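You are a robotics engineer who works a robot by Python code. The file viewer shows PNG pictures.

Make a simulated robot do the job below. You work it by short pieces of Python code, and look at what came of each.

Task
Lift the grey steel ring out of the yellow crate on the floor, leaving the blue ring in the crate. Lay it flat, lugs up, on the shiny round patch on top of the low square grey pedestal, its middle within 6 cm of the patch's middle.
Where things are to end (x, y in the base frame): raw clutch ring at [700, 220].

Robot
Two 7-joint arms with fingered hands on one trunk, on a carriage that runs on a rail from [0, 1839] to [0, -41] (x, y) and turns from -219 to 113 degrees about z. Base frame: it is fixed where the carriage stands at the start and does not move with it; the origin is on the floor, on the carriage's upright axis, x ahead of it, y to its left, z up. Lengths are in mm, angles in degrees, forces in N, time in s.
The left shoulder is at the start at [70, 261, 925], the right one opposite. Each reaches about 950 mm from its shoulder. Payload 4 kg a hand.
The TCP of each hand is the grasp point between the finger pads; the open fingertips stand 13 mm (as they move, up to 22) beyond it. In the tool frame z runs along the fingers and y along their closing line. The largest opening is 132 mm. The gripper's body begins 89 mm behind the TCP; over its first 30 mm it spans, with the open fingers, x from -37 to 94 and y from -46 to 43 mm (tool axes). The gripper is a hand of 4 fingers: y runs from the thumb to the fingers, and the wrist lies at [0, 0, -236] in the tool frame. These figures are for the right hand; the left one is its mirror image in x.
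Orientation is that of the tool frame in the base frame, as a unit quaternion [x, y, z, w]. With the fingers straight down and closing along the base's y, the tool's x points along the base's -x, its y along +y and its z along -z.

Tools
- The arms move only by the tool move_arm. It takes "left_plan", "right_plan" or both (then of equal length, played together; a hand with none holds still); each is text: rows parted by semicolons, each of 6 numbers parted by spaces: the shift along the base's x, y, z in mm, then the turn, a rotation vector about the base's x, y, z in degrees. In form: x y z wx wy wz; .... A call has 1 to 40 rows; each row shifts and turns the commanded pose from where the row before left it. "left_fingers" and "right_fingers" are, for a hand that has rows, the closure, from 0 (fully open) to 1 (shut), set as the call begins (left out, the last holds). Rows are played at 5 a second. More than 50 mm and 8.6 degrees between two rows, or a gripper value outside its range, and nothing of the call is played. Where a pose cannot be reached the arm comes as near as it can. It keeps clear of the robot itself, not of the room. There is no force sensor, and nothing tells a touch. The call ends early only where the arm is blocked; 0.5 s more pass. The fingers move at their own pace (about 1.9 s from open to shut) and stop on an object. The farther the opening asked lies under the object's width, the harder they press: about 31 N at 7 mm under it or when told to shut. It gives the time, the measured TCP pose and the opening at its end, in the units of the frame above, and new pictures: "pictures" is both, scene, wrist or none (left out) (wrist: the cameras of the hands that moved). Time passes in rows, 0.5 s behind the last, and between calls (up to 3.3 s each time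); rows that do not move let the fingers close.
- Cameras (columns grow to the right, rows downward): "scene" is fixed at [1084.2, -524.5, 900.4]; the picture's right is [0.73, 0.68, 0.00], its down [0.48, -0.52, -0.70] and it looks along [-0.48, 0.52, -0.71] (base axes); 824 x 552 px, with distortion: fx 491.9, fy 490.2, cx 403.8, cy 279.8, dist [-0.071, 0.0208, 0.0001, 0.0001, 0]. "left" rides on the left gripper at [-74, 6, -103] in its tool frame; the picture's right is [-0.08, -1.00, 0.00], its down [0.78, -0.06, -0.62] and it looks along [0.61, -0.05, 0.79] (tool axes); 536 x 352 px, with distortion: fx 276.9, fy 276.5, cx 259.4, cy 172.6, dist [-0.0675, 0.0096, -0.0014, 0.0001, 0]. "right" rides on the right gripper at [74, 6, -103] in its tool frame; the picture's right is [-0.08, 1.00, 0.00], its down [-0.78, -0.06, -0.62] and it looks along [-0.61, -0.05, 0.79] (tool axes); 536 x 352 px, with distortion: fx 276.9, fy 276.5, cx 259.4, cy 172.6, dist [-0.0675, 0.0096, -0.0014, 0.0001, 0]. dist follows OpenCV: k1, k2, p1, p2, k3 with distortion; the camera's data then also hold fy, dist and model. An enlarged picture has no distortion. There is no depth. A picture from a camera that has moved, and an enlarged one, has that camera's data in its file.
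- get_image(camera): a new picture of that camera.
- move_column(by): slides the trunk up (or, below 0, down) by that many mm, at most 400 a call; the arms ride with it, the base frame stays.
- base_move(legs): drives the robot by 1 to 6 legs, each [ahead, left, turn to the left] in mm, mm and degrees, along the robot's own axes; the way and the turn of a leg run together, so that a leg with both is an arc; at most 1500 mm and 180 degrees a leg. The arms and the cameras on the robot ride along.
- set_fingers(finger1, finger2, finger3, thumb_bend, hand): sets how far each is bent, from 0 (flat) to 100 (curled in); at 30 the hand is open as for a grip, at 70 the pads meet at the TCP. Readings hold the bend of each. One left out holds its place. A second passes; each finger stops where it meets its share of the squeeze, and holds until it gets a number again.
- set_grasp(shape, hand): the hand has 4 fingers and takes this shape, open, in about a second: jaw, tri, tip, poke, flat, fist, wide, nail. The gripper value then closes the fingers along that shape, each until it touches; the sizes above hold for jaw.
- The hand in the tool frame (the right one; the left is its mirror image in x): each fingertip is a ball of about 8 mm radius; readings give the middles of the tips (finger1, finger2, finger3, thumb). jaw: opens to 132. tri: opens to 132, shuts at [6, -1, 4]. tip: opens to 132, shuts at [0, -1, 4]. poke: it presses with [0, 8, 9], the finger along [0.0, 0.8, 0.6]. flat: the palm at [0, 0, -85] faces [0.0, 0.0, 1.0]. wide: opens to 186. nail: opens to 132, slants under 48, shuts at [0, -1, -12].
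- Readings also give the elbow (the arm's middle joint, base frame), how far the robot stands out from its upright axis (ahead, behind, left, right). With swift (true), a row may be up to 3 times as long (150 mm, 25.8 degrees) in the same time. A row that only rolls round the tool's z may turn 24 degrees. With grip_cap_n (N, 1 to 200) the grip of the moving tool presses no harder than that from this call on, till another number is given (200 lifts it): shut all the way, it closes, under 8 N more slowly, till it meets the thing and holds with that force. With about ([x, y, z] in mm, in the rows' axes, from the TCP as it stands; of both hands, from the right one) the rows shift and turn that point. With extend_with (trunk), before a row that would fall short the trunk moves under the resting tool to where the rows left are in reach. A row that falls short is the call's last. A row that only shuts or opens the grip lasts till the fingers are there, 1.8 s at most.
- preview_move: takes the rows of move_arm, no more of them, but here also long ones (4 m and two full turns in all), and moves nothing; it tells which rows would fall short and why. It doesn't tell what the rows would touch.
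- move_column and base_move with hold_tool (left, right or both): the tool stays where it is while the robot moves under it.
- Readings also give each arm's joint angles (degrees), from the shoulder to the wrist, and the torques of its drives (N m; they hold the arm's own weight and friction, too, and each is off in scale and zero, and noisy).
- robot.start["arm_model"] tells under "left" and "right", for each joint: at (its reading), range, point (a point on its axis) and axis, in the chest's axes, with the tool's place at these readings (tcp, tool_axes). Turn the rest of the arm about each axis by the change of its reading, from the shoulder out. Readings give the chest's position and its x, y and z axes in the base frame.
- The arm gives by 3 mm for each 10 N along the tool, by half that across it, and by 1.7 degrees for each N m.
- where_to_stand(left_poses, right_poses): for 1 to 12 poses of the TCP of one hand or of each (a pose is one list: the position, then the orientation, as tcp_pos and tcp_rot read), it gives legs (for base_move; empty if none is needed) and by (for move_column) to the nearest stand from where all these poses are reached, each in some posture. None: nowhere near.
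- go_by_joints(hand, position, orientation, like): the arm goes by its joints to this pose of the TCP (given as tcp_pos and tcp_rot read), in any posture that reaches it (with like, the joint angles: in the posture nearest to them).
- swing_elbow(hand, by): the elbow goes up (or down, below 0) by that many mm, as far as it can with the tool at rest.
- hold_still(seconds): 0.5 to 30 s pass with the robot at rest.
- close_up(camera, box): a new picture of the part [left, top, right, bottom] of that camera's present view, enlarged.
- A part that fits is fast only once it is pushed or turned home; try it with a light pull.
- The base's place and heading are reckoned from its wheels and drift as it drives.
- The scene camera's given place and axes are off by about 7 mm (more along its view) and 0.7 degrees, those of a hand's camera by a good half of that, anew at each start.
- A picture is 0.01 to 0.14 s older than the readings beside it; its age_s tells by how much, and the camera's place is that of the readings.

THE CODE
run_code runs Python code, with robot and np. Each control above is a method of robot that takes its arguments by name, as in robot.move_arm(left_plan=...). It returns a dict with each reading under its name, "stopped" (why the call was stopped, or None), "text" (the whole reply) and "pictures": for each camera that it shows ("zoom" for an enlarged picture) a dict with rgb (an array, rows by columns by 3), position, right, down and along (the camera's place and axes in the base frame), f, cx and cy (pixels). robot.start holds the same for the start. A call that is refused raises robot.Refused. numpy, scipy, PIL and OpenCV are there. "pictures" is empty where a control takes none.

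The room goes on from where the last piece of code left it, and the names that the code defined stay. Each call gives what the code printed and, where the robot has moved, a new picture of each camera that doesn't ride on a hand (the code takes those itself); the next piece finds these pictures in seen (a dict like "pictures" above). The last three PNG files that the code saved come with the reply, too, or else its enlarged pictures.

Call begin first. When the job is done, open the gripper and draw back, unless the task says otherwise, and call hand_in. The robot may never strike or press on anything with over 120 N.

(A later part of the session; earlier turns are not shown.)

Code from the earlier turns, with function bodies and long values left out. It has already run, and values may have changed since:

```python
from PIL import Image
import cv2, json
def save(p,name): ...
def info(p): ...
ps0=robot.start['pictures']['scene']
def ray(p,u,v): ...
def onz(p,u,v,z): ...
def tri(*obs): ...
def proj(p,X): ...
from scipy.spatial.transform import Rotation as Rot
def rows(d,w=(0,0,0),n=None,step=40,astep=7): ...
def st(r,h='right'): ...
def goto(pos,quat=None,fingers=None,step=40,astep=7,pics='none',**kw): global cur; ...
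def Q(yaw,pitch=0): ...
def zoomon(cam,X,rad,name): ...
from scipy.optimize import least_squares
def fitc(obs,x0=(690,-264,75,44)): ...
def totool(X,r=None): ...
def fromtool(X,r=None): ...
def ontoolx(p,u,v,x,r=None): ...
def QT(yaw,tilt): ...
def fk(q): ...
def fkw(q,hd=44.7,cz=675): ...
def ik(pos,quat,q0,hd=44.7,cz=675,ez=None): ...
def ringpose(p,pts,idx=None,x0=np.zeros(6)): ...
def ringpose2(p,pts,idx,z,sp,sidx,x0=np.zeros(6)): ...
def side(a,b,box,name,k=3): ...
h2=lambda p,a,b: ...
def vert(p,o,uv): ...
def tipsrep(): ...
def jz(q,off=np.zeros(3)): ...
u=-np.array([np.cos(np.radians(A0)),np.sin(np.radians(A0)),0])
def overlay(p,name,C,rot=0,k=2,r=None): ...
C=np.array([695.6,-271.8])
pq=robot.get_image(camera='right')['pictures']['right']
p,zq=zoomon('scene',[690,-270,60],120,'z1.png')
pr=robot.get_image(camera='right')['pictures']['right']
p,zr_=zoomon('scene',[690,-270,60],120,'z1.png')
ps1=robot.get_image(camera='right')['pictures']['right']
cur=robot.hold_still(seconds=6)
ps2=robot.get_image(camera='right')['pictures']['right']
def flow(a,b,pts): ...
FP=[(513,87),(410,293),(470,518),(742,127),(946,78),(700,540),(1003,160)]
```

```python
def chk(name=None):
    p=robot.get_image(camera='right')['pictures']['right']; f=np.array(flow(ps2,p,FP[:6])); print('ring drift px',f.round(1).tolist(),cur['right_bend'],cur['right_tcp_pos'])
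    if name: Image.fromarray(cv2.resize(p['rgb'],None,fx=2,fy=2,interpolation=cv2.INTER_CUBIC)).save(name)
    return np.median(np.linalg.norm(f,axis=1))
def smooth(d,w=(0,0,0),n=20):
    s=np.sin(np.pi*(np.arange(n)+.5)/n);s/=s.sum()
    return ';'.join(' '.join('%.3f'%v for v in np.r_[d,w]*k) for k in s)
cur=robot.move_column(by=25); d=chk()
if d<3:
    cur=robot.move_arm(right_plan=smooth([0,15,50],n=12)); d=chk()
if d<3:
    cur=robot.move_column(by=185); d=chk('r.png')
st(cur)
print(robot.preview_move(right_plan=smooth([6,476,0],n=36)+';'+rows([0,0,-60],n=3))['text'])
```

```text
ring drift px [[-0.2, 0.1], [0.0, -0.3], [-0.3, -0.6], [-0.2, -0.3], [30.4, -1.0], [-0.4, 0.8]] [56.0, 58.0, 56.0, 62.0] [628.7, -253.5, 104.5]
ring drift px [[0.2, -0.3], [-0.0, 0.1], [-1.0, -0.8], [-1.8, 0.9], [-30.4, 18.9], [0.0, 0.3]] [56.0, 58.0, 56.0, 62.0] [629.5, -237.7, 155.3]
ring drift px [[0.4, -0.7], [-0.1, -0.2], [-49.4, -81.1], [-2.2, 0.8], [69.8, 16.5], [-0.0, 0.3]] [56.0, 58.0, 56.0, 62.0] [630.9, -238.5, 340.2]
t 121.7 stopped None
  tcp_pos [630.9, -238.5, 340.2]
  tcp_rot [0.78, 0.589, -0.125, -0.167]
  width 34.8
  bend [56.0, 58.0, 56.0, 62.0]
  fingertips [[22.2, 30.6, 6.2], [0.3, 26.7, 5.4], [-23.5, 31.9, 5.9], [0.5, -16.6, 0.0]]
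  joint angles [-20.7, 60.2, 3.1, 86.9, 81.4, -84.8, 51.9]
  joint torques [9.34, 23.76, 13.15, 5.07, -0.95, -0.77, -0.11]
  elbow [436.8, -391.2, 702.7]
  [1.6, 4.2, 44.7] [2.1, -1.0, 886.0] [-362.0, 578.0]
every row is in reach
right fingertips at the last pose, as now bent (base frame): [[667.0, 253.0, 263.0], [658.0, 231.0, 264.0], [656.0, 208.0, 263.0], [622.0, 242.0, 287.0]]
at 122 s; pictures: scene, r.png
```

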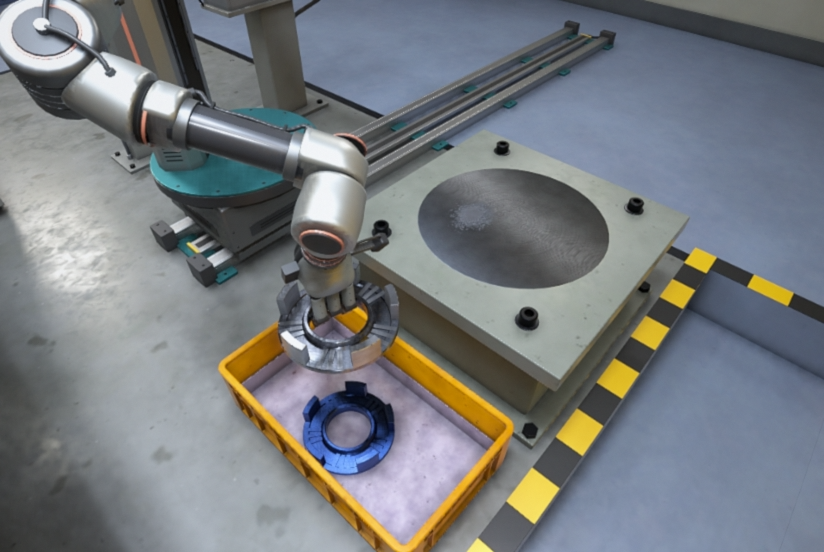

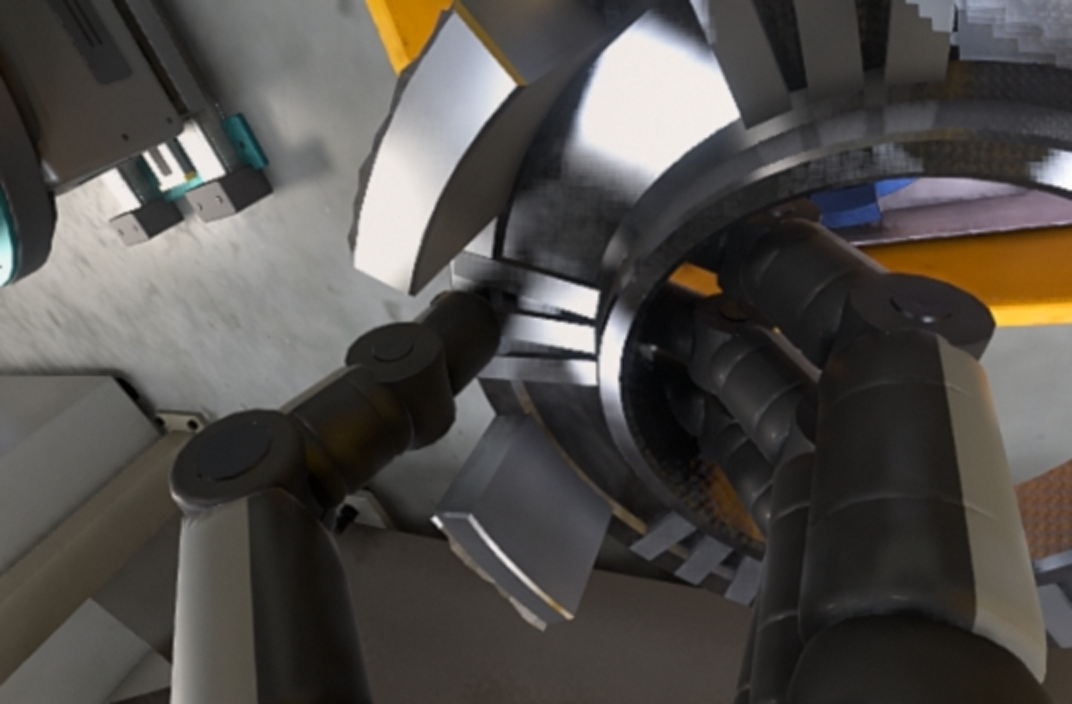

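```python
cur=robot.move_arm(right_plan=smooth([6,475,0],n=38)); st(cur); chk('r.png')
p,zt=zoomon('scene',[700,220,290],230,'z1.png')
```

```text
t 130.2 stopped None
  tcp_pos [636.5, 236.9, 339.5]
  tcp_rot [0.781, 0.589, -0.126, -0.166]
  width 34.8
  bend [56.0, 58.0, 56.0, 62.0]
  fingertips [[22.2, 30.6, 6.2], [0.3, 26.7, 5.4], [-23.5, 31.9, 5.9], [0.5, -16.6, 0.0]]
  joint angles [42.3, 18.9, -34.7, 52.9, 58.6, -91.6, 73.7]
  joint torques [31.98, 3.12, 6.24, 10.77, -0.98, -0.33, -0.12]
  elbow [487.5, -26.3, 639.7]
  [1.6, 4.2, 44.7] [1.3, 1.3, 885.4] [-362.0, 578.0]
ring drift px [[-0.7, -1.2], [-15.2, -39.0], [-13.1, 42.0], [-132.4, -2.4], [79.1, 12.1], [4.1, -5.0]] [56.0, 58.0, 56.0, 62.0] [636.5, 236.9, 339.5]
at 130 s; pictures: scene, r.png, z1.png
```

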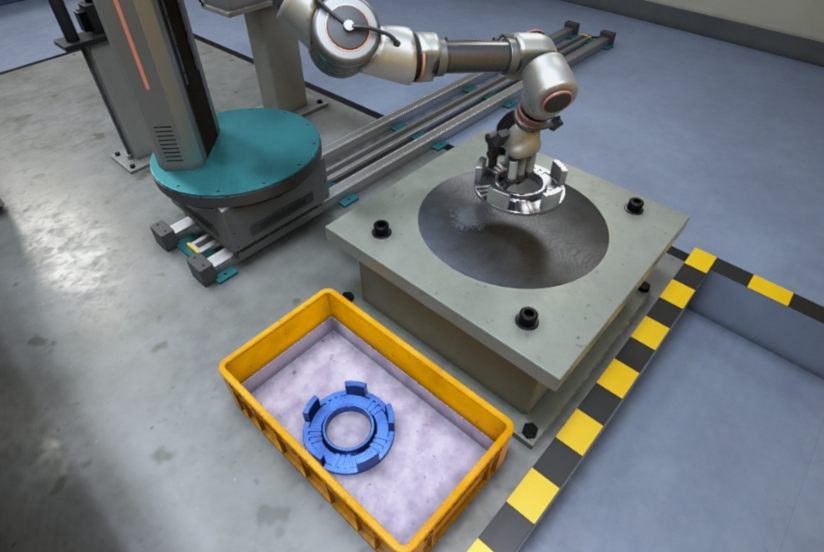

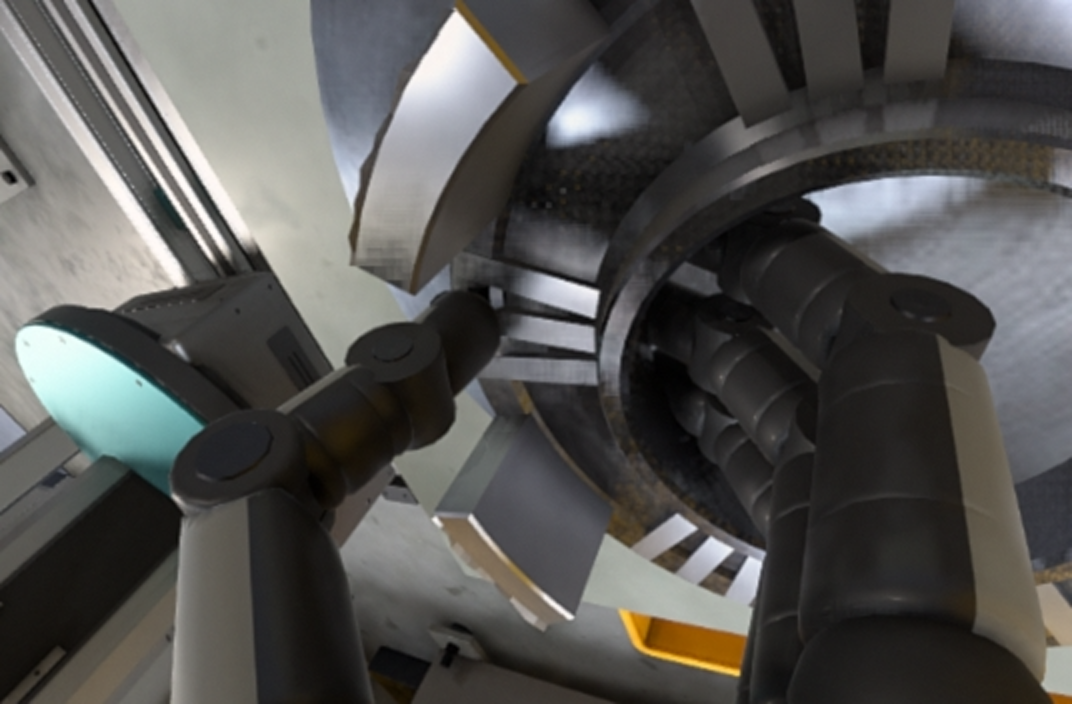

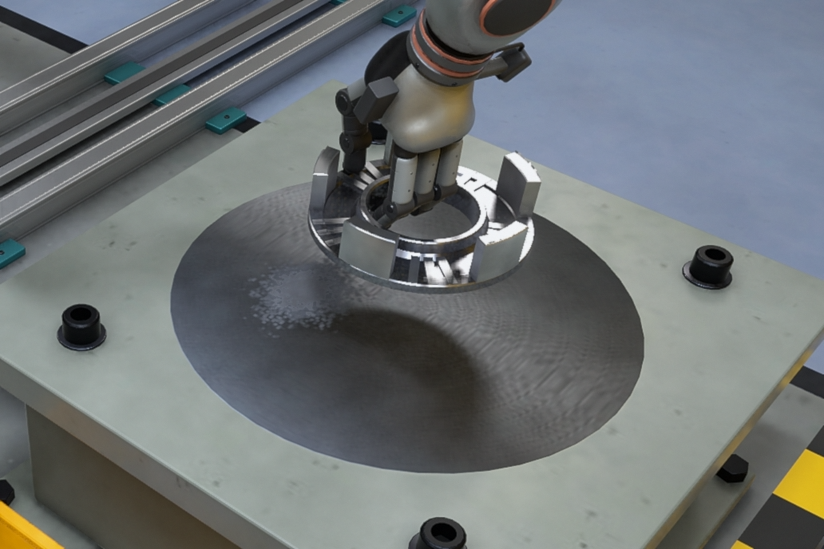

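```python
pu=robot.get_image(camera='right')['pictures']['right']
E=[(170,296),(644,350),(440,472),(250,197),(200,229),(560,226),(620,279),(600,426),(530,462),(320,450),(230,401),(185,343)]
for z in (255,260,265,270):
    P=np.array([onz(zt,*q,z)[:2] for q in E]);s=least_squares(lambda x:np.linalg.norm(P-x[:2],axis=1)-x[2],[700,220,200])
    Pw=np.array([onz(pu,(a+.5)/2-.5-5,(b+.5)/2-.5+1,z)[:2] for a,b in [(311,10),(317,80),(333,150),(350,195)]])
    print(z,s.x.round(1),np.abs(s.fun).max().round(1),'wrist r about (700,220)',np.linalg.norm(Pw-[700,220],axis=1).round(1))
Cr=np.array(cur['right_tcp_pos'])+68.2*u; print('ring centre',Cr)
for z in (330,335,340):
    P=np.array([onz(zt,*q,z)[:2] for q in [(308,213),(316,240),(335,262),(400,290),(440,293),(480,288),(520,267),(534,243)]]);s=least_squares(lambda x:np.linalg.norm(P-x[:2],axis=1)-x[2],[700,220,88]);print(z,s.x.round(1))
cur=robot.move_arm(right_plan=smooth([0,0,-38],n=10)); st(cur); print(fromtool(cur['right_fingertips']).round(1))
p,zu=zoomon('scene',[690,220,290],110,'z1.png')
```

```text
255 [694.5 234.7 200.8] 3.9 wrist r about (700,220) [196.1 197.3 197.2 195.7]
260 [697.5 228.9 199.3] 3.9 wrist r about (700,220) [191.7 192.5 192.2 190.6]
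265 [700.5 223.  197.7] 3.9 wrist r about (700,220) [187.2 187.9 187.2 185.4]
270 [703.5 217.1 196.2] 3.8 wrist r about (700,220) [182.8 183.2 182.2 180.3]
ring centre [702.05804766 218.10153233 339.5       ]
330 [692.  242.5  91.3]
335 [695.4 235.8  90.5]
340 [698.8 229.1  89.7]
t 133.3 stopped None
  tcp_pos [636.8, 237.0, 302.2]
  tcp_rot [0.781, 0.588, -0.126, -0.167]
  width 34.8
  bend [56.0, 58.0, 56.0, 62.0]
  fingertips [[22.2, 30.6, 6.2], [0.3, 26.7, 5.4], [-23.5, 31.9, 5.9], [0.5, -16.6, 0.0]]
  joint angles [45.1, 15.2, -36.7, 39.8, 58.6, -85.4, 67.2]
  joint torques [33.24, 2.46, 4.43, 9.83, -0.89, -0.35, -0.14]
  elbow [485.8, 1.8, 647.1]
  [1.6, 4.2, 44.7] [1.3, 1.2, 885.4] [-362.0, 578.0]
[[667.3 251.3 284. ]
 [658.2 231.2 286.3]
 [656.  207.  283.8]
 [622.4 241.7 309. ]]
at 133 s; pictures: scene, z1.png
```

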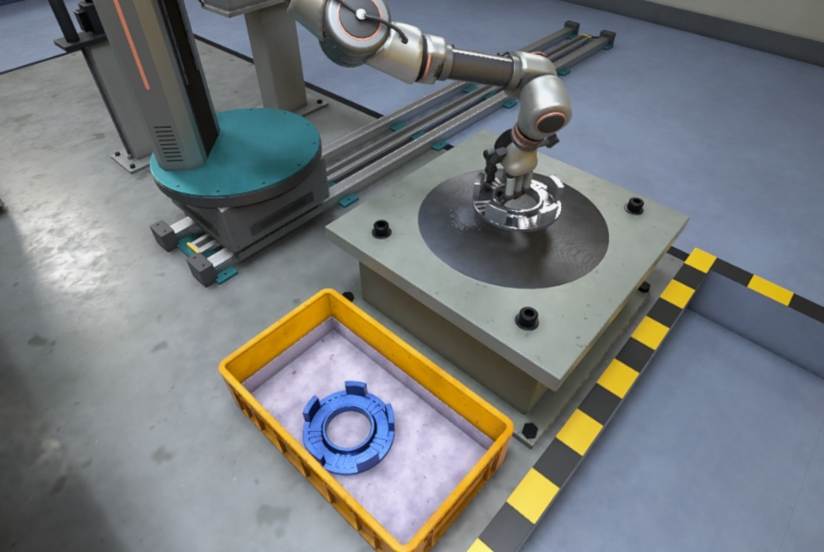

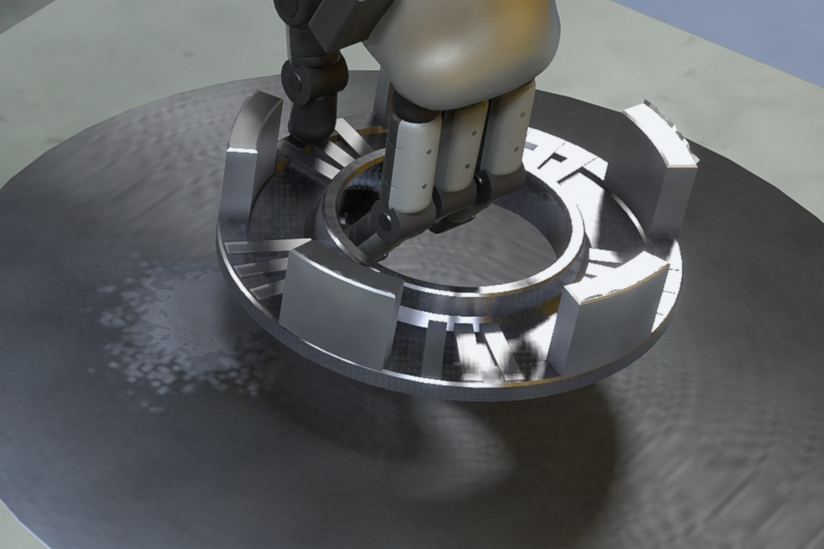

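```python
ax=Rot.from_quat(cur['right_tcp_rot']).apply([1,0,0]); ax[2]=0; ax/=np.linalg.norm(ax)
def tipabout():
    T=fromtool(cur['right_fingertips']); return ((T[0]+T[2])/2-np.array(cur['right_tcp_pos'])).round(1).tolist()
def tilt(): return round(float(np.degrees(np.arcsin(-Rot.from_quat(cur['right_tcp_rot']).apply([0,1,0])[2]))),1)
def line(tag=''):
    T=fromtool(cur['right_fingertips']); print(tag,'tcp',cur['right_tcp_pos'],'tilt',tilt(),'w',cur['right_width'],'tipz',T[:,2].round(1),'bend',cur['right_bend'],'tq',cur['right_joint torques'][:6])
cur=robot.move_column(by=-12); line()
cur=robot.move_arm(right_plan=smooth([0,0,0],ax*6,n=8),about=tipabout()); line()
base=None
for i in range(10):
    cur=robot.move_arm(right_plan=rows([0,0,-2],n=2)); line(i)
    t=cur['right_joint torques'][0]
    if base is None: base=t
    if t<base-2.5: break
p,zv=zoomon('scene',[690,220,275],110,'z1.png')
pv=robot.get_image(camera='right')['pictures']['right'];Image.fromarray(cv2.resize(pv['rgb'],None,fx=2,fy=2,interpolation=cv2.INTER_CUBIC)).save('r.png')
```

```text
tcp [636.4, 237.0, 290.2] tilt 24.0 w 34.8 tipz [272.3 274.4 271.8 296.9] bend [56.0, 58.0, 55.0, 62.0] tq [32.69, 1.78, 4.56, 9.72, -0.87, -0.44]
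 tcp [634.3, 232.4, 294.6] tilt 28.9 w 35.3 tipz [274.4 277.  275.  302.6] bend [56.0, 58.0, 55.0, 62.0] tq [34.3, 0.49, 0.02, 5.61, -0.6, -0.96]
0 tcp [634.3, 232.4, 294.7] tilt 28.9 w 35.3 tipz [274.5 277.1 275.1 302.7] bend [56.0, 58.0, 55.0, 62.0] tq [34.85, 1.15, 0.36, 5.46, -0.59, -0.98]
1 tcp [634.3, 232.4, 294.7] tilt 28.9 w 35.3 tipz [274.5 277.1 275.1 302.7] bend [56.0, 58.0, 55.0, 62.0] tq [34.45, 0.93, 0.46, 5.42, -0.65, -0.9]
2 tcp [630.7, 230.2, 293.3] tilt 29.1 w 35.4 tipz [273.1 274.9 273.6 301.4] bend [56.0, 58.0, 55.0, 62.0] tq [33.4, 2.12, 3.78, 6.3, -0.52, -0.69]
3 tcp [630.4, 230.3, 291.2] tilt 29.1 w 35.4 tipz [270.9 272.8 271.5 299.3] bend [56.0, 58.0, 55.0, 62.0] tq [34.05, 1.43, 3.51, 5.45, -0.49, -0.76]
4 tcp [629.6, 229.7, 291.0] tilt 29.2 w 35.4 tipz [270.7 272.5 271.3 299.1] bend [56.0, 58.0, 55.0, 62.0] tq [33.64, 2.18, 3.58, 6.05, -0.46, -0.81]
5 tcp [629.7, 229.6, 291.1] tilt 29.2 w 35.4 tipz [270.8 272.6 271.4 299.2] bend [56.0, 58.0, 55.0, 62.0] tq [33.71, 1.99, 4.27, 5.99, -0.52, -0.81]
6 tcp [628.9, 229.7, 288.8] tilt 29.0 w 35.4 tipz [268.6 270.4 269.1 296.9] bend [56.0, 58.0, 55.0, 62.0] tq [34.17, 1.87, 3.62, 5.58, -0.56, -0.76]
7 tcp [627.7, 230.1, 287.6] tilt 28.9 w 35.4 tipz [267.5 269.2 268.  295.6] bend [56.0, 58.0, 55.0, 62.0] tq [33.95, 3.23, 3.79, 5.68, -0.51, -0.82]
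8 tcp [628.3, 229.4, 288.1] tilt 29.1 w 35.4 tipz [267.9 269.7 268.4 296.2] bend [56.0, 58.0, 55.0, 62.0] tq [33.71, 2.07, 3.46, 5.97, -0.47, -0.78]
9 tcp [627.9, 227.6, 285.9] tilt 28.9 w 35.4 tipz [265.7 268.4 266.4 293.9] bend [56.0, 58.0, 55.0, 62.0] tq [33.7, 1.58, 2.92, 6.37, -0.51, -0.74]
at 149 s; pictures: scene, z1.png, r.png
```

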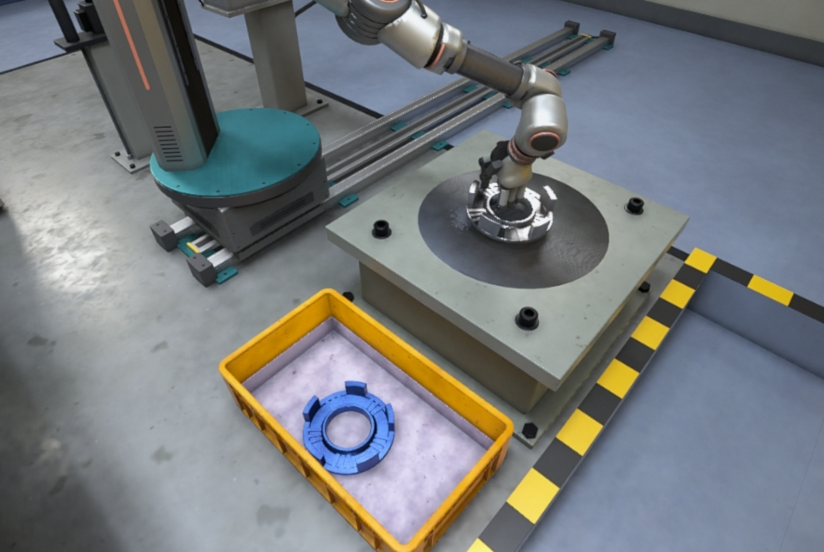

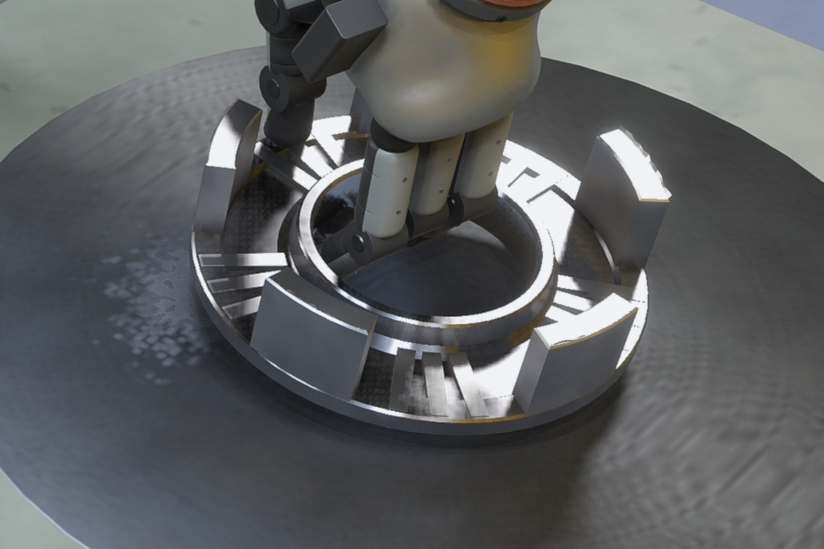

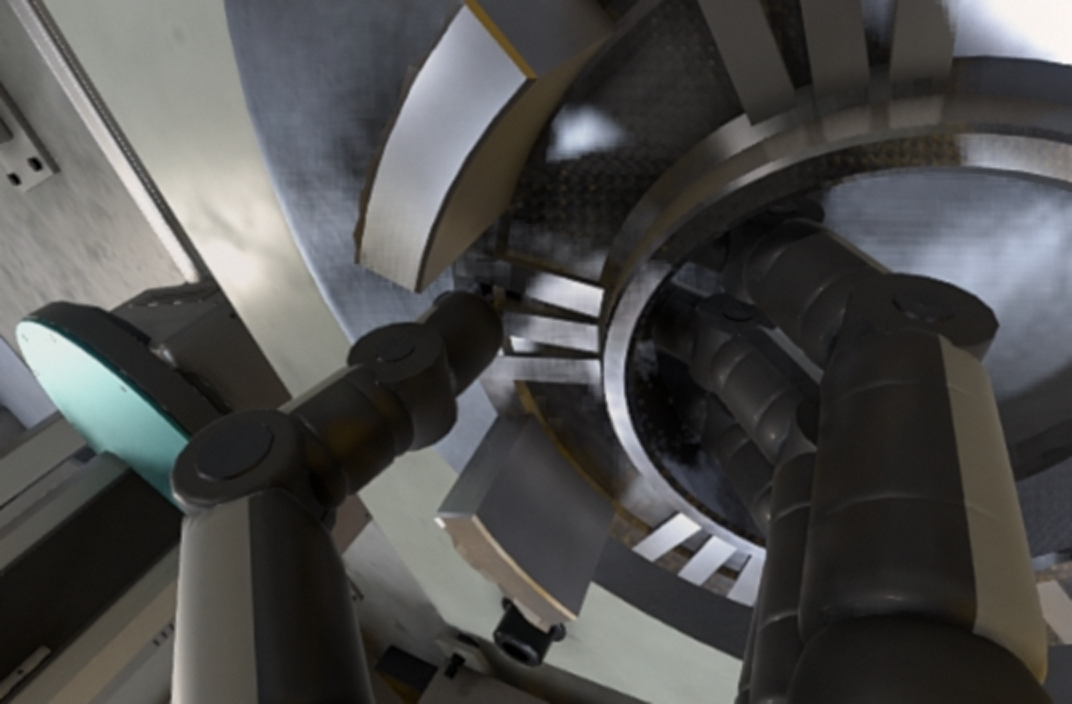

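```python
print(cur['right_joint angles'],cur['stopped']); print(cur['text'][:300])
cur=robot.move_arm(right_plan=smooth([0,0,70],n=14)); line(); print(cur['right_joint angles'])
cur=robot.move_column(by=-45); line()
cur=robot.move_arm(right_plan=smooth([0,0,50],n=12)); line(); print(cur['right_joint angles'])
cur=robot.move_column(by=-50); line(); st(cur)
pw=robot.get_image(camera='right')['pictures']['right'];Image.fromarray(cv2.resize(pw['rgb'],None,fx=2,fy=2,interpolation=cv2.INTER_CUBIC)).save('r.png')
```

```text
[53.3, 12.6, -53.8, 20.2, 79.2, -79.5, 56.8] None
t: 149.1
left_tcp_pos: [303.2, 673.6, 844.5]
left_tcp_rot: [-0.29, 0.71, 0.245, 0.594]
left_width: 131.8
left_shape: jaw
left_bend: [30.0, 30.0, 30.0, 30.0]
left_fingertips: [[-22.8, 73.3, 5.2], [0.1, 73.7, 4.7], [23.2, 74.1, 5.0], [0.5, -75.4, 3.6]]
left_joint angles: [33.5, -5.0, -7.3, 123.6, -8.9
 tcp [633.0, 232.8, 352.7] tilt 28.7 w 35.4 tipz [332.7 335.2 333.1 360.7] bend [56.0, 58.0, 55.0, 62.0] tq [32.75, 3.95, 10.14, 6.37, -0.54, -0.39]
[50.9, 28.4, -59.7, 55.0, 85.7, -83.0, 77.3]
 tcp [632.4, 232.2, 306.8] tilt 28.7 w 35.4 tipz [286.9 289.3 287.2 314.8] bend [56.0, 58.0, 55.0, 62.0] tq [32.09, 3.82, 9.63, 6.43, -0.54, -0.25]
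 tcp [631.5, 232.5, 358.0] tilt 28.7 w 35.4 tipz [338.  340.5 338.4 366. ] bend [56.0, 58.0, 55.0, 62.0] tq [32.75, 3.35, 12.12, 7.0, -0.3, -0.29]
[51.3, 32.9, -57.6, 65.6, 86.2, -86.7, 84.0]
 tcp [630.9, 233.7, 309.0] tilt 28.7 w 35.4 tipz [289.  291.5 289.4 317. ] bend [56.0, 58.0, 55.0, 62.0] tq [31.45, 3.85, 11.5, 6.46, -0.53, -0.09]
t 158.4 stopped None
  tcp_pos [630.9, 233.7, 309.0]
  tcp_rot [0.776, 0.58, -0.148, -0.199]
  width 35.4
  bend [56.0, 58.0, 55.0, 62.0]
  fingertips [[23.1, 30.9, 5.9], [-0.4, 26.7, 5.3], [-23.2, 32.3, 4.6], [0.1, -15.9, -0.4]]
  joint angles [51.6, 33.1, -58.0, 65.9, 86.6, -86.6, 84.3]
  joint torques [31.45, 3.85, 11.5, 6.46, -0.53, -0.09, -0.1]
  elbow [551.5, -76.6, 596.3]
  [1.6, 4.2, 44.7] [1.2, -0.2, 785.9] [-262.0, 678.0]
at 158 s; pictures: scene, r.png
```

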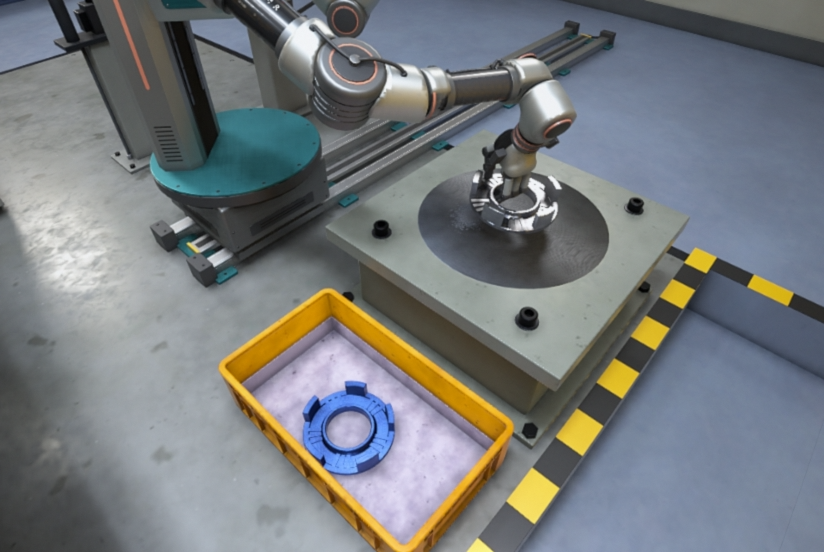

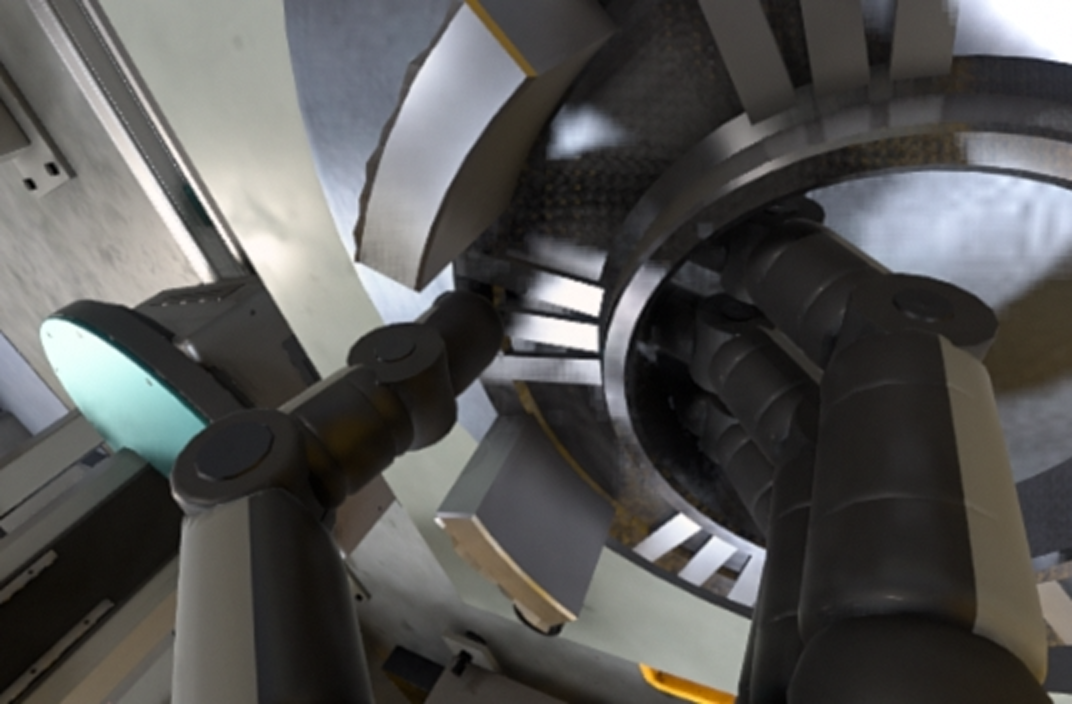

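```python
cur=robot.move_arm(right_plan=smooth([6,4,-20],n=10)); line()
b=[cur['right_joint torques'][0]]
for i in range(10):
    cur=robot.move_arm(right_plan=rows([0,0,-2],n=2)); line(i)
    t=cur['right_joint torques'][0]
    if t<np.median(b)-2.0: break
    b.append(t)
p,zv=zoomon('scene',[690,220,275],110,'z1.png')
pv=robot.get_image(camera='right')['pictures']['right'];Image.fromarray(cv2.resize(pv['rgb'],None,fx=2,fy=2,interpolation=cv2.INTER_CUBIC)).save('r.png')
```

```text
tcp [637.2, 236.1, 287.6] tilt 28.7 w 35.4 tipz [267.6 270.1 268.  295.6] bend [56.0, 58.0, 55.0, 62.0] tq [33.05, 4.31, 10.35, 7.43, -0.54, -0.17]
0 tcp [636.2, 235.4, 286.4] tilt 28.7 w 35.4 tipz [266.4 267.8 266.8 294.4] bend [56.0, 58.0, 55.0, 62.0] tq [33.27, 4.24, 10.57, 7.01, -0.46, -0.32]
1 tcp [635.6, 236.0, 284.1] tilt 28.7 w 35.4 tipz [264.1 265.5 264.5 292.1] bend [56.0, 58.0, 55.0, 62.0] tq [32.8, 4.37, 10.42, 7.18, -0.48, -0.21]
2 tcp [636.7, 235.3, 281.1] tilt 28.7 w 35.4 tipz [261.1 262.5 261.5 289.1] bend [56.0, 58.0, 55.0, 62.0] tq [32.96, 3.68, 10.07, 6.75, -0.54, -0.25]
3 tcp [635.9, 235.8, 279.0] tilt 28.7 w 35.4 tipz [259.  260.4 259.4 287. ] bend [56.0, 58.0, 55.0, 62.0] tq [33.16, 3.37, 10.37, 6.71, -0.42, -0.25]
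4 tcp [635.5, 234.5, 278.8] tilt 28.7 w 35.3 tipz [258.8 260.8 258.8 286.8] bend [56.0, 58.0, 55.0, 62.0] tq [32.18, 3.31, 9.98, 6.12, -0.74, -0.27]
5 tcp [635.8, 234.6, 278.4] tilt 28.6 w 35.3 tipz [258.4 260.5 258.5 286.4] bend [56.0, 58.0, 55.0, 62.0] tq [30.94, 3.19, 9.31, 6.21, -0.85, 0.4]
at 165 s; pictures: scene, z1.png, r.png
```

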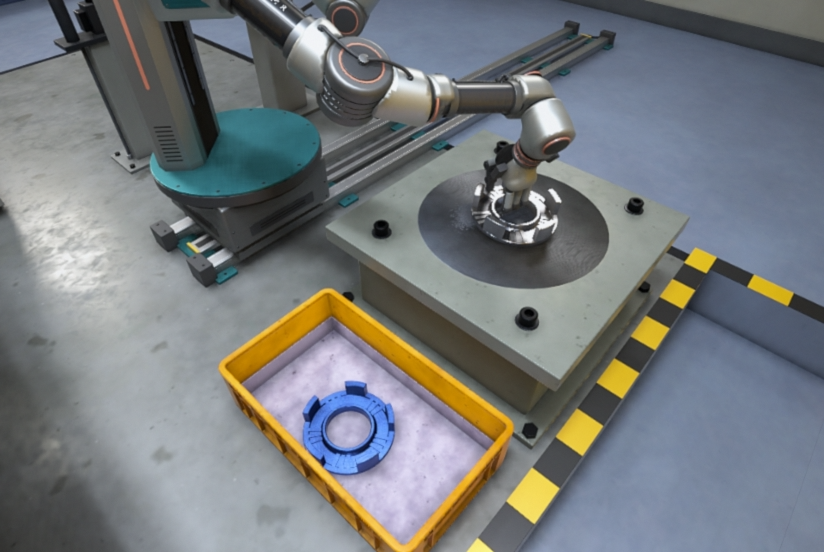

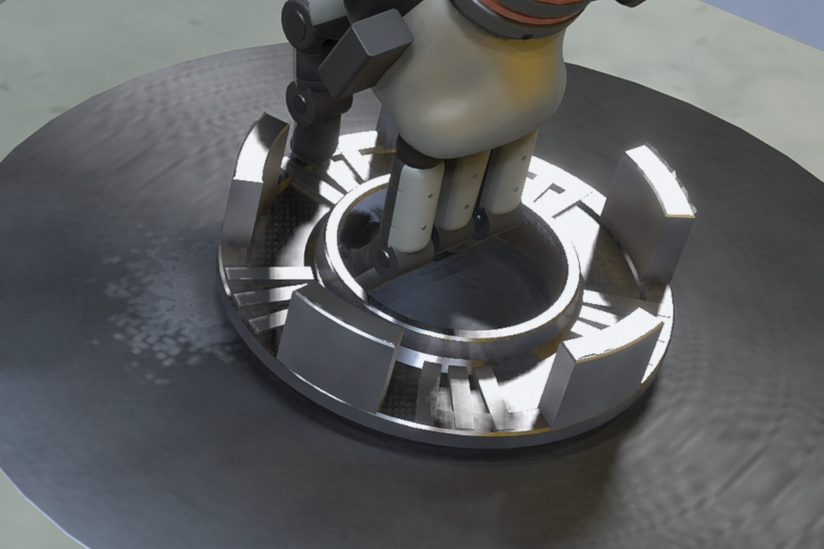

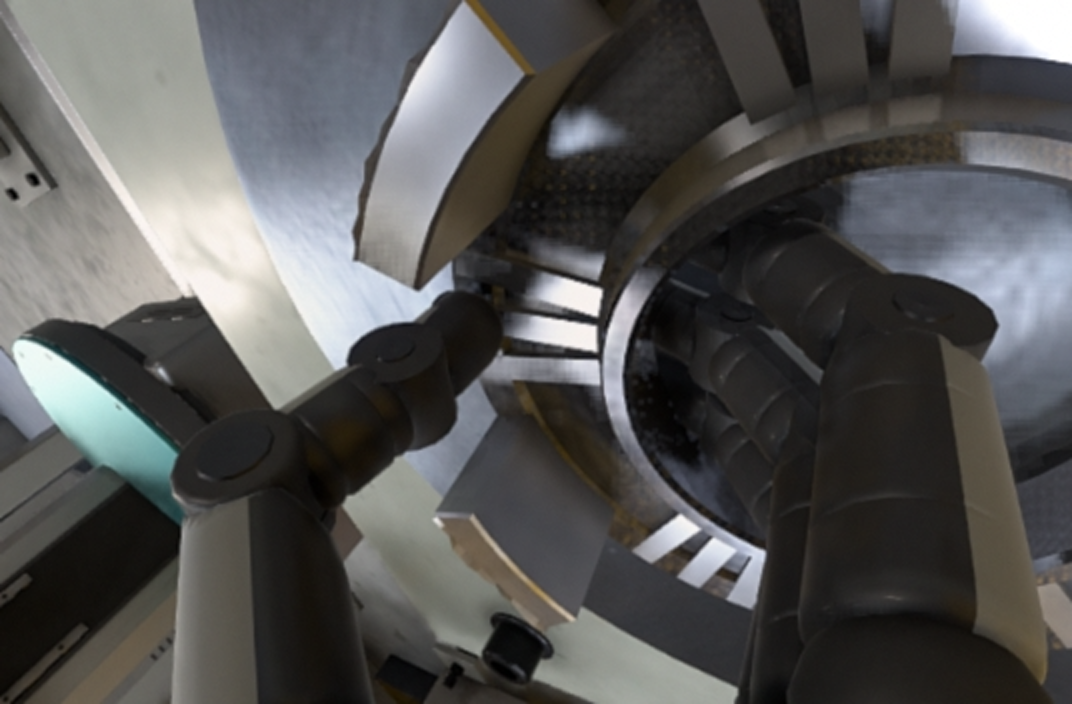

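```python
cur=robot.set_fingers(thumb_bend=60,hand='right'); line()
cur=robot.set_fingers(thumb_bend=57,hand='right'); line()
cur=robot.set_fingers(thumb_bend=53,hand='right'); line()
cur=robot.move_arm(right_plan=rows([0,0,3],n=3)); line()
cur=robot.move_arm(right_plan=smooth([0,0,0],-ax*11,n=14),about=tipabout()); line(); print(cur['right_fingertips'])
def look():
    global pv,zv
    p,zv=zoomon('scene',[690,220,275],110,'z1.png')
    pv=robot.get_image(camera='right')['pictures']['right'];Image.fromarray(cv2.resize(pv['rgb'],None,fx=2,fy=2,interpolation=cv2.INTER_CUBIC)).save('r.png')
look()
```

```text
tcp [638.8, 238.2, 278.4] tilt 27.0 w 45.2 tipz [256.4 259.2 257.6 288.7] bend [55.0, 57.0, 54.0, 58.0] tq [25.92, 4.0, 7.76, 4.92, -0.36, -0.06]
 tcp [639.0, 238.1, 278.9] tilt 26.8 w 48.0 tipz [257.  258.9 258.2 289.6] bend [54.0, 56.0, 54.0, 57.0] tq [25.32, 4.78, 7.3, 4.47, -0.6, -0.27]
 tcp [639.0, 238.0, 278.9] tilt 26.6 w 59.3 tipz [257.1 259.  258.3 293.1] bend [54.0, 56.0, 54.0, 53.0] tq [25.52, 4.16, 7.1, 4.14, -0.53, -0.46]
 tcp [637.3, 235.5, 281.3] tilt 26.8 w 61.7 tipz [259.4 260.5 258.2 295.6] bend [53.0, 55.0, 52.0, 53.0] tq [26.66, 3.27, 9.18, 5.49, 0.11, -0.51]
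 tcp [634.9, 236.9, 278.9] tilt 15.2 w 60.7 tipz [262.6 264.2 263.7 285.3] bend [54.0, 57.0, 53.0, 53.0] tq [19.36, 2.05, 6.08, 4.28, 0.01, -0.24]
[[22.8, 34.6, 7.6], [0.6, 29.1, 7.3], [-23.0, 35.6, 6.0], [0.7, -38.3, 3.8]]
at 171 s; pictures: scene, z1.png, r.png
```

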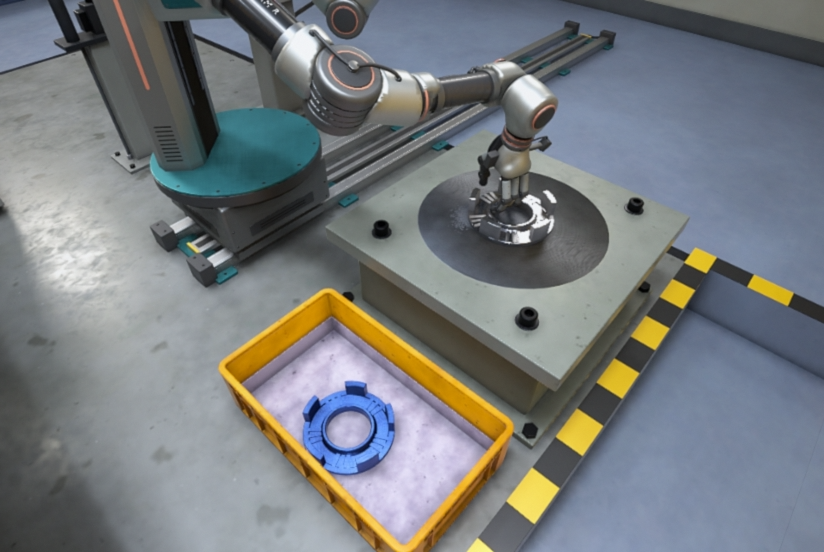

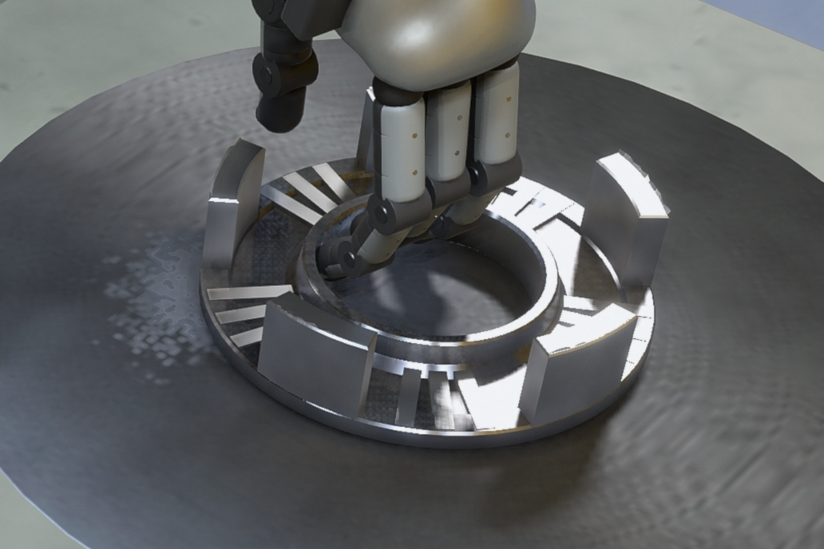

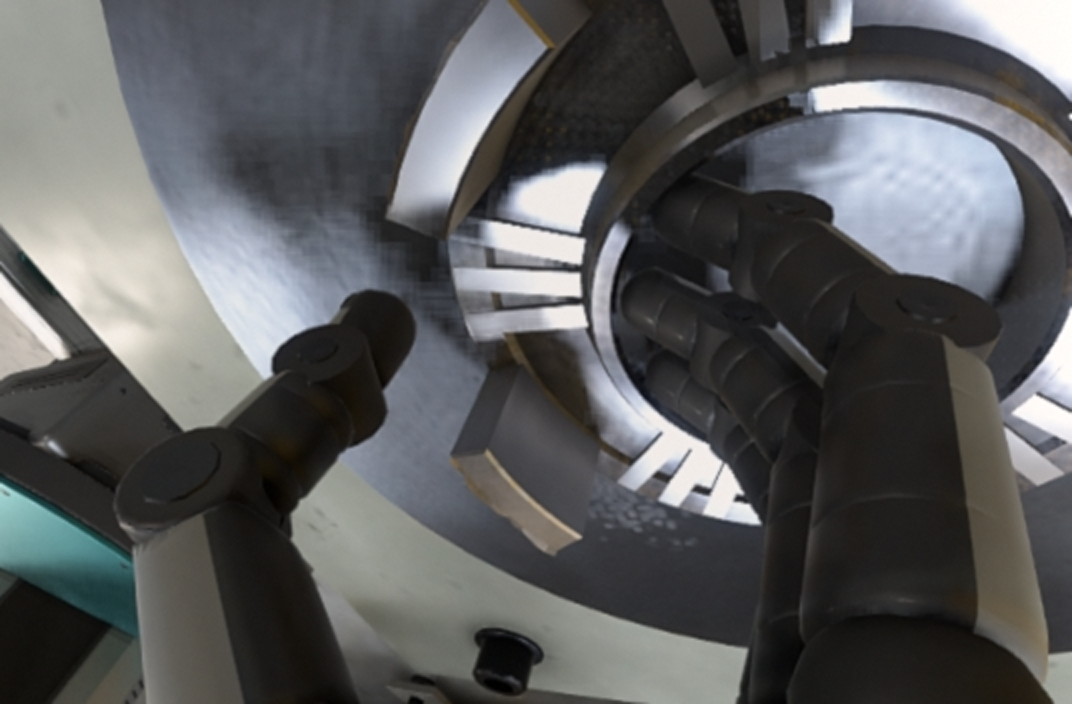

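```python
cur=robot.move_arm(right_plan=rows(14*u+[0,0,2],n=5)); line()
cur=robot.move_arm(right_plan=smooth([0,0,80],n=10)); line()
cur=robot.move_arm(right_plan=smooth([-20,0,50],n=8),right_fingers=0.0); line()
cur=robot.move_column(by=60); line()
pa2,za2=zoomon('right',[697,220,265],130,'r.png')
p,zf=zoomon('scene',[700,220,260],230,'z1.png')
```

```text
tcp [648.9, 233.9, 276.5] tilt 17.8 w 59.3 tipz [260.2 260.7 259.6 284.6] bend [55.0, 57.0, 54.0, 53.0] tq [22.61, 4.3, 6.91, 3.66, -0.62, -0.08]
 tcp [646.8, 233.7, 355.2] tilt 17.7 w 59.3 tipz [339.  339.4 338.3 363.2] bend [55.0, 57.0, 54.0, 53.0] tq [20.91, 2.97, 7.52, 3.14, -0.56, 0.03]
 tcp [628.3, 233.5, 406.4] tilt 17.7 w 130.9 tipz [379.6 379.4 378.  427.2] bend [30.0, 30.0, 30.0, 30.0] tq [20.57, 2.5, 7.81, 3.11, -0.44, -0.07]
 tcp [626.9, 233.4, 465.0] tilt 17.7 w 130.9 tipz [438.2 438.  436.6 485.8] bend [30.0, 30.0, 30.0, 30.0] tq [20.5, 3.56, 8.64, 3.69, -0.43, -0.05]
at 179 s; pictures: scene, r.png, z1.png
```

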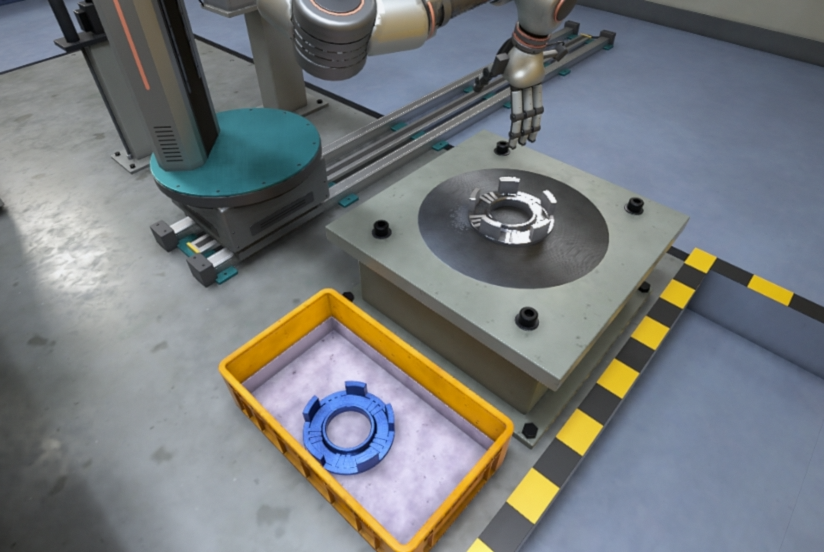

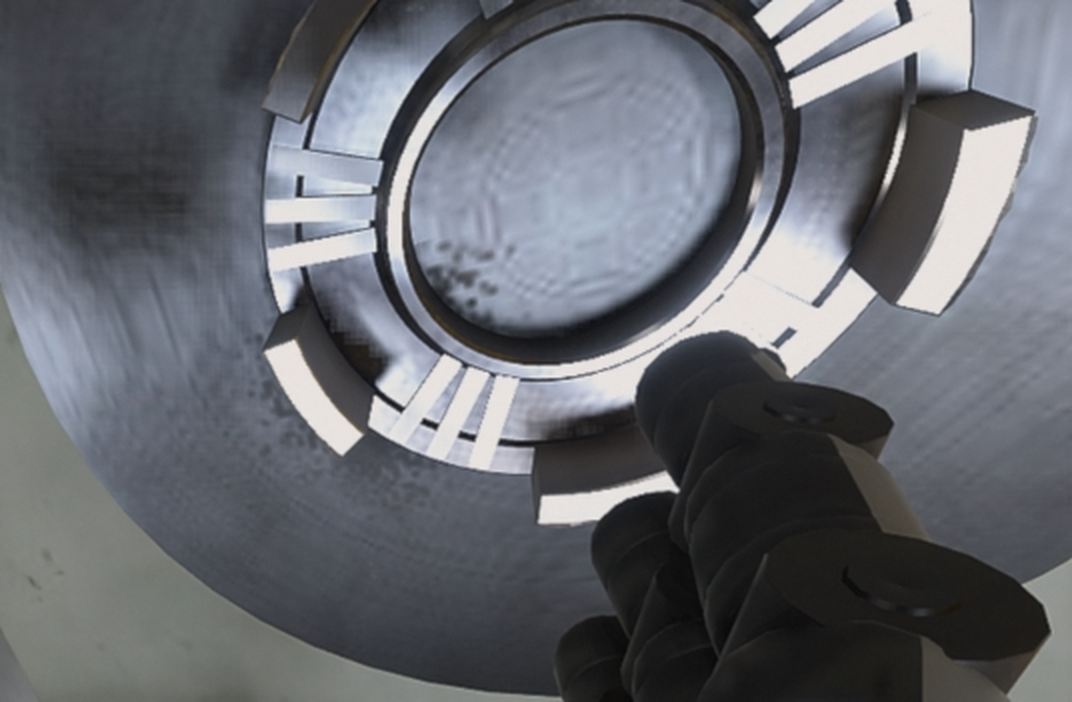

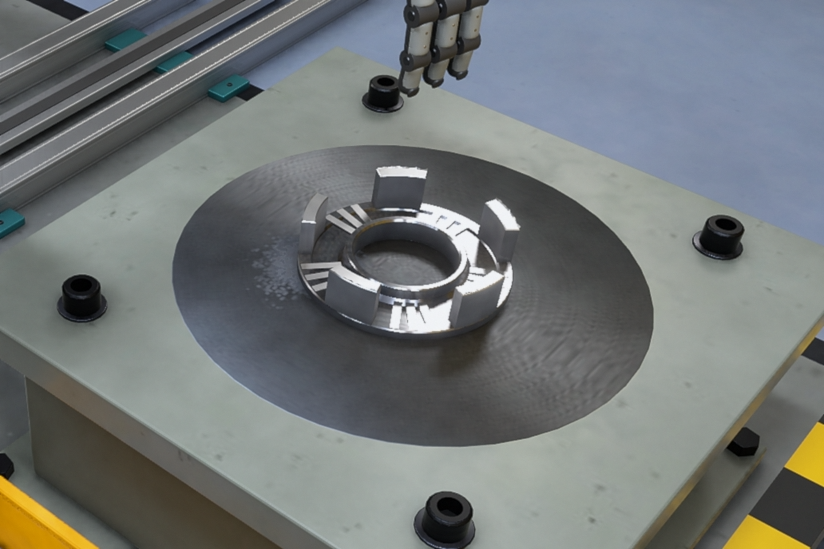

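```python
def circ(p,pts,z):
    P=np.array([onz(p,*q,z)[:2] for q in pts]);s=least_squares(lambda x:np.linalg.norm(P-x[:2],axis=1)-x[2],[700,220,100]);return s.x.round(1),np.abs(s.fun).max().round(1)
print('wrist bore',circ(za2,[(409,215),(742,140),(610,19),(540,366),(470,85),(700,303),(440,316)],271))
print('scene patch',circ(zf,[(173,270),(654,320),(450,445),(370,145),(230,373),(600,403),(600,229),(230,183)],250.5))
print('scene hub',circ(zf,[(348,250),(462,260),(403,219),(406,286)],271))
cur=robot.move_arm(right_plan=smooth([-60,-120,50],n=12)); line()
cur=robot.hold_still(seconds=2)
pe_=robot.get_image(camera='scene')['pictures']['scene']
Image.fromarray(np.hstack([cv2.resize(x['rgb'][270:552,200:530],None,fx=2,fy=2,interpolation=cv2.INTER_CUBIC) for x in (ps0,pe_)])).save('a.png')
```

```text
wrist bore (array([696. , 219.3,  44.1]), np.float64(3.1))
scene patch (array([692.3, 236.2, 199.7]), np.float64(4.8))
scene hub (array([685.4, 238.6,  47.2]), np.float64(0.5))
 tcp [567.0, 114.5, 514.9] tilt 17.7 w 130.9 tipz [488.1 487.9 486.5 535.7] bend [30.0, 30.0, 30.0, 30.0] tq [14.34, 6.61, 8.12, 2.27, -0.45, 0.0]
at 184 s; pictures: scene, a.png
```

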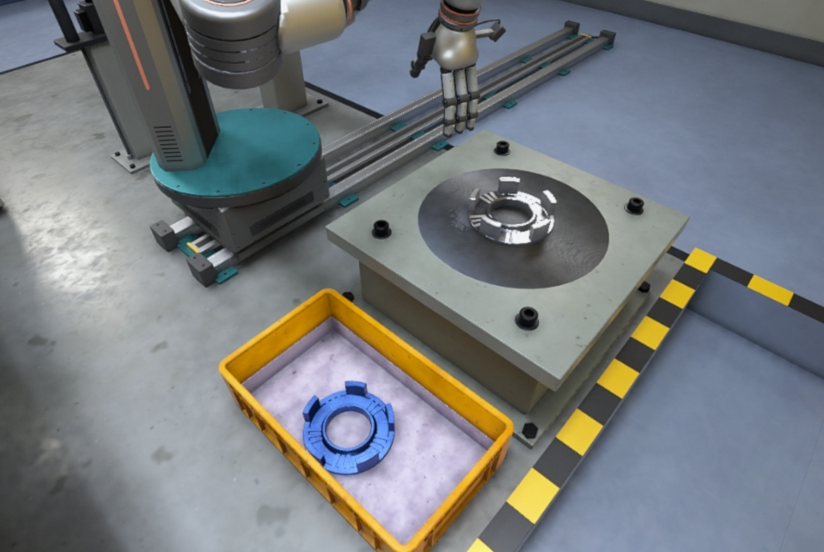

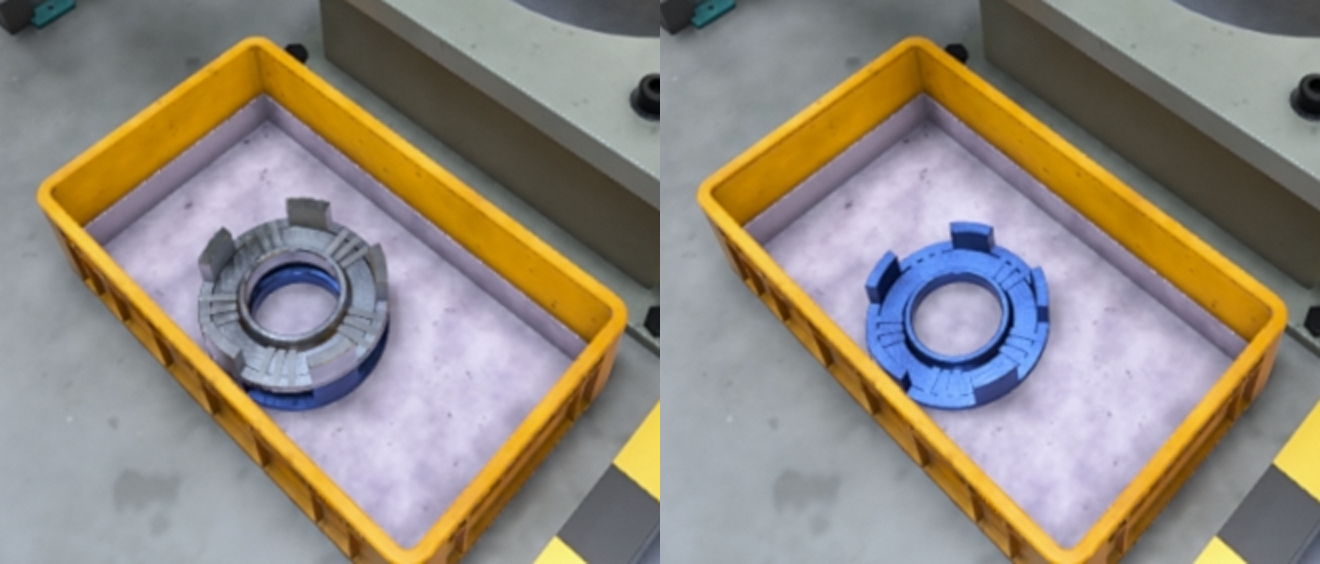

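Request:
hand_in()

```text
Handed in.
```

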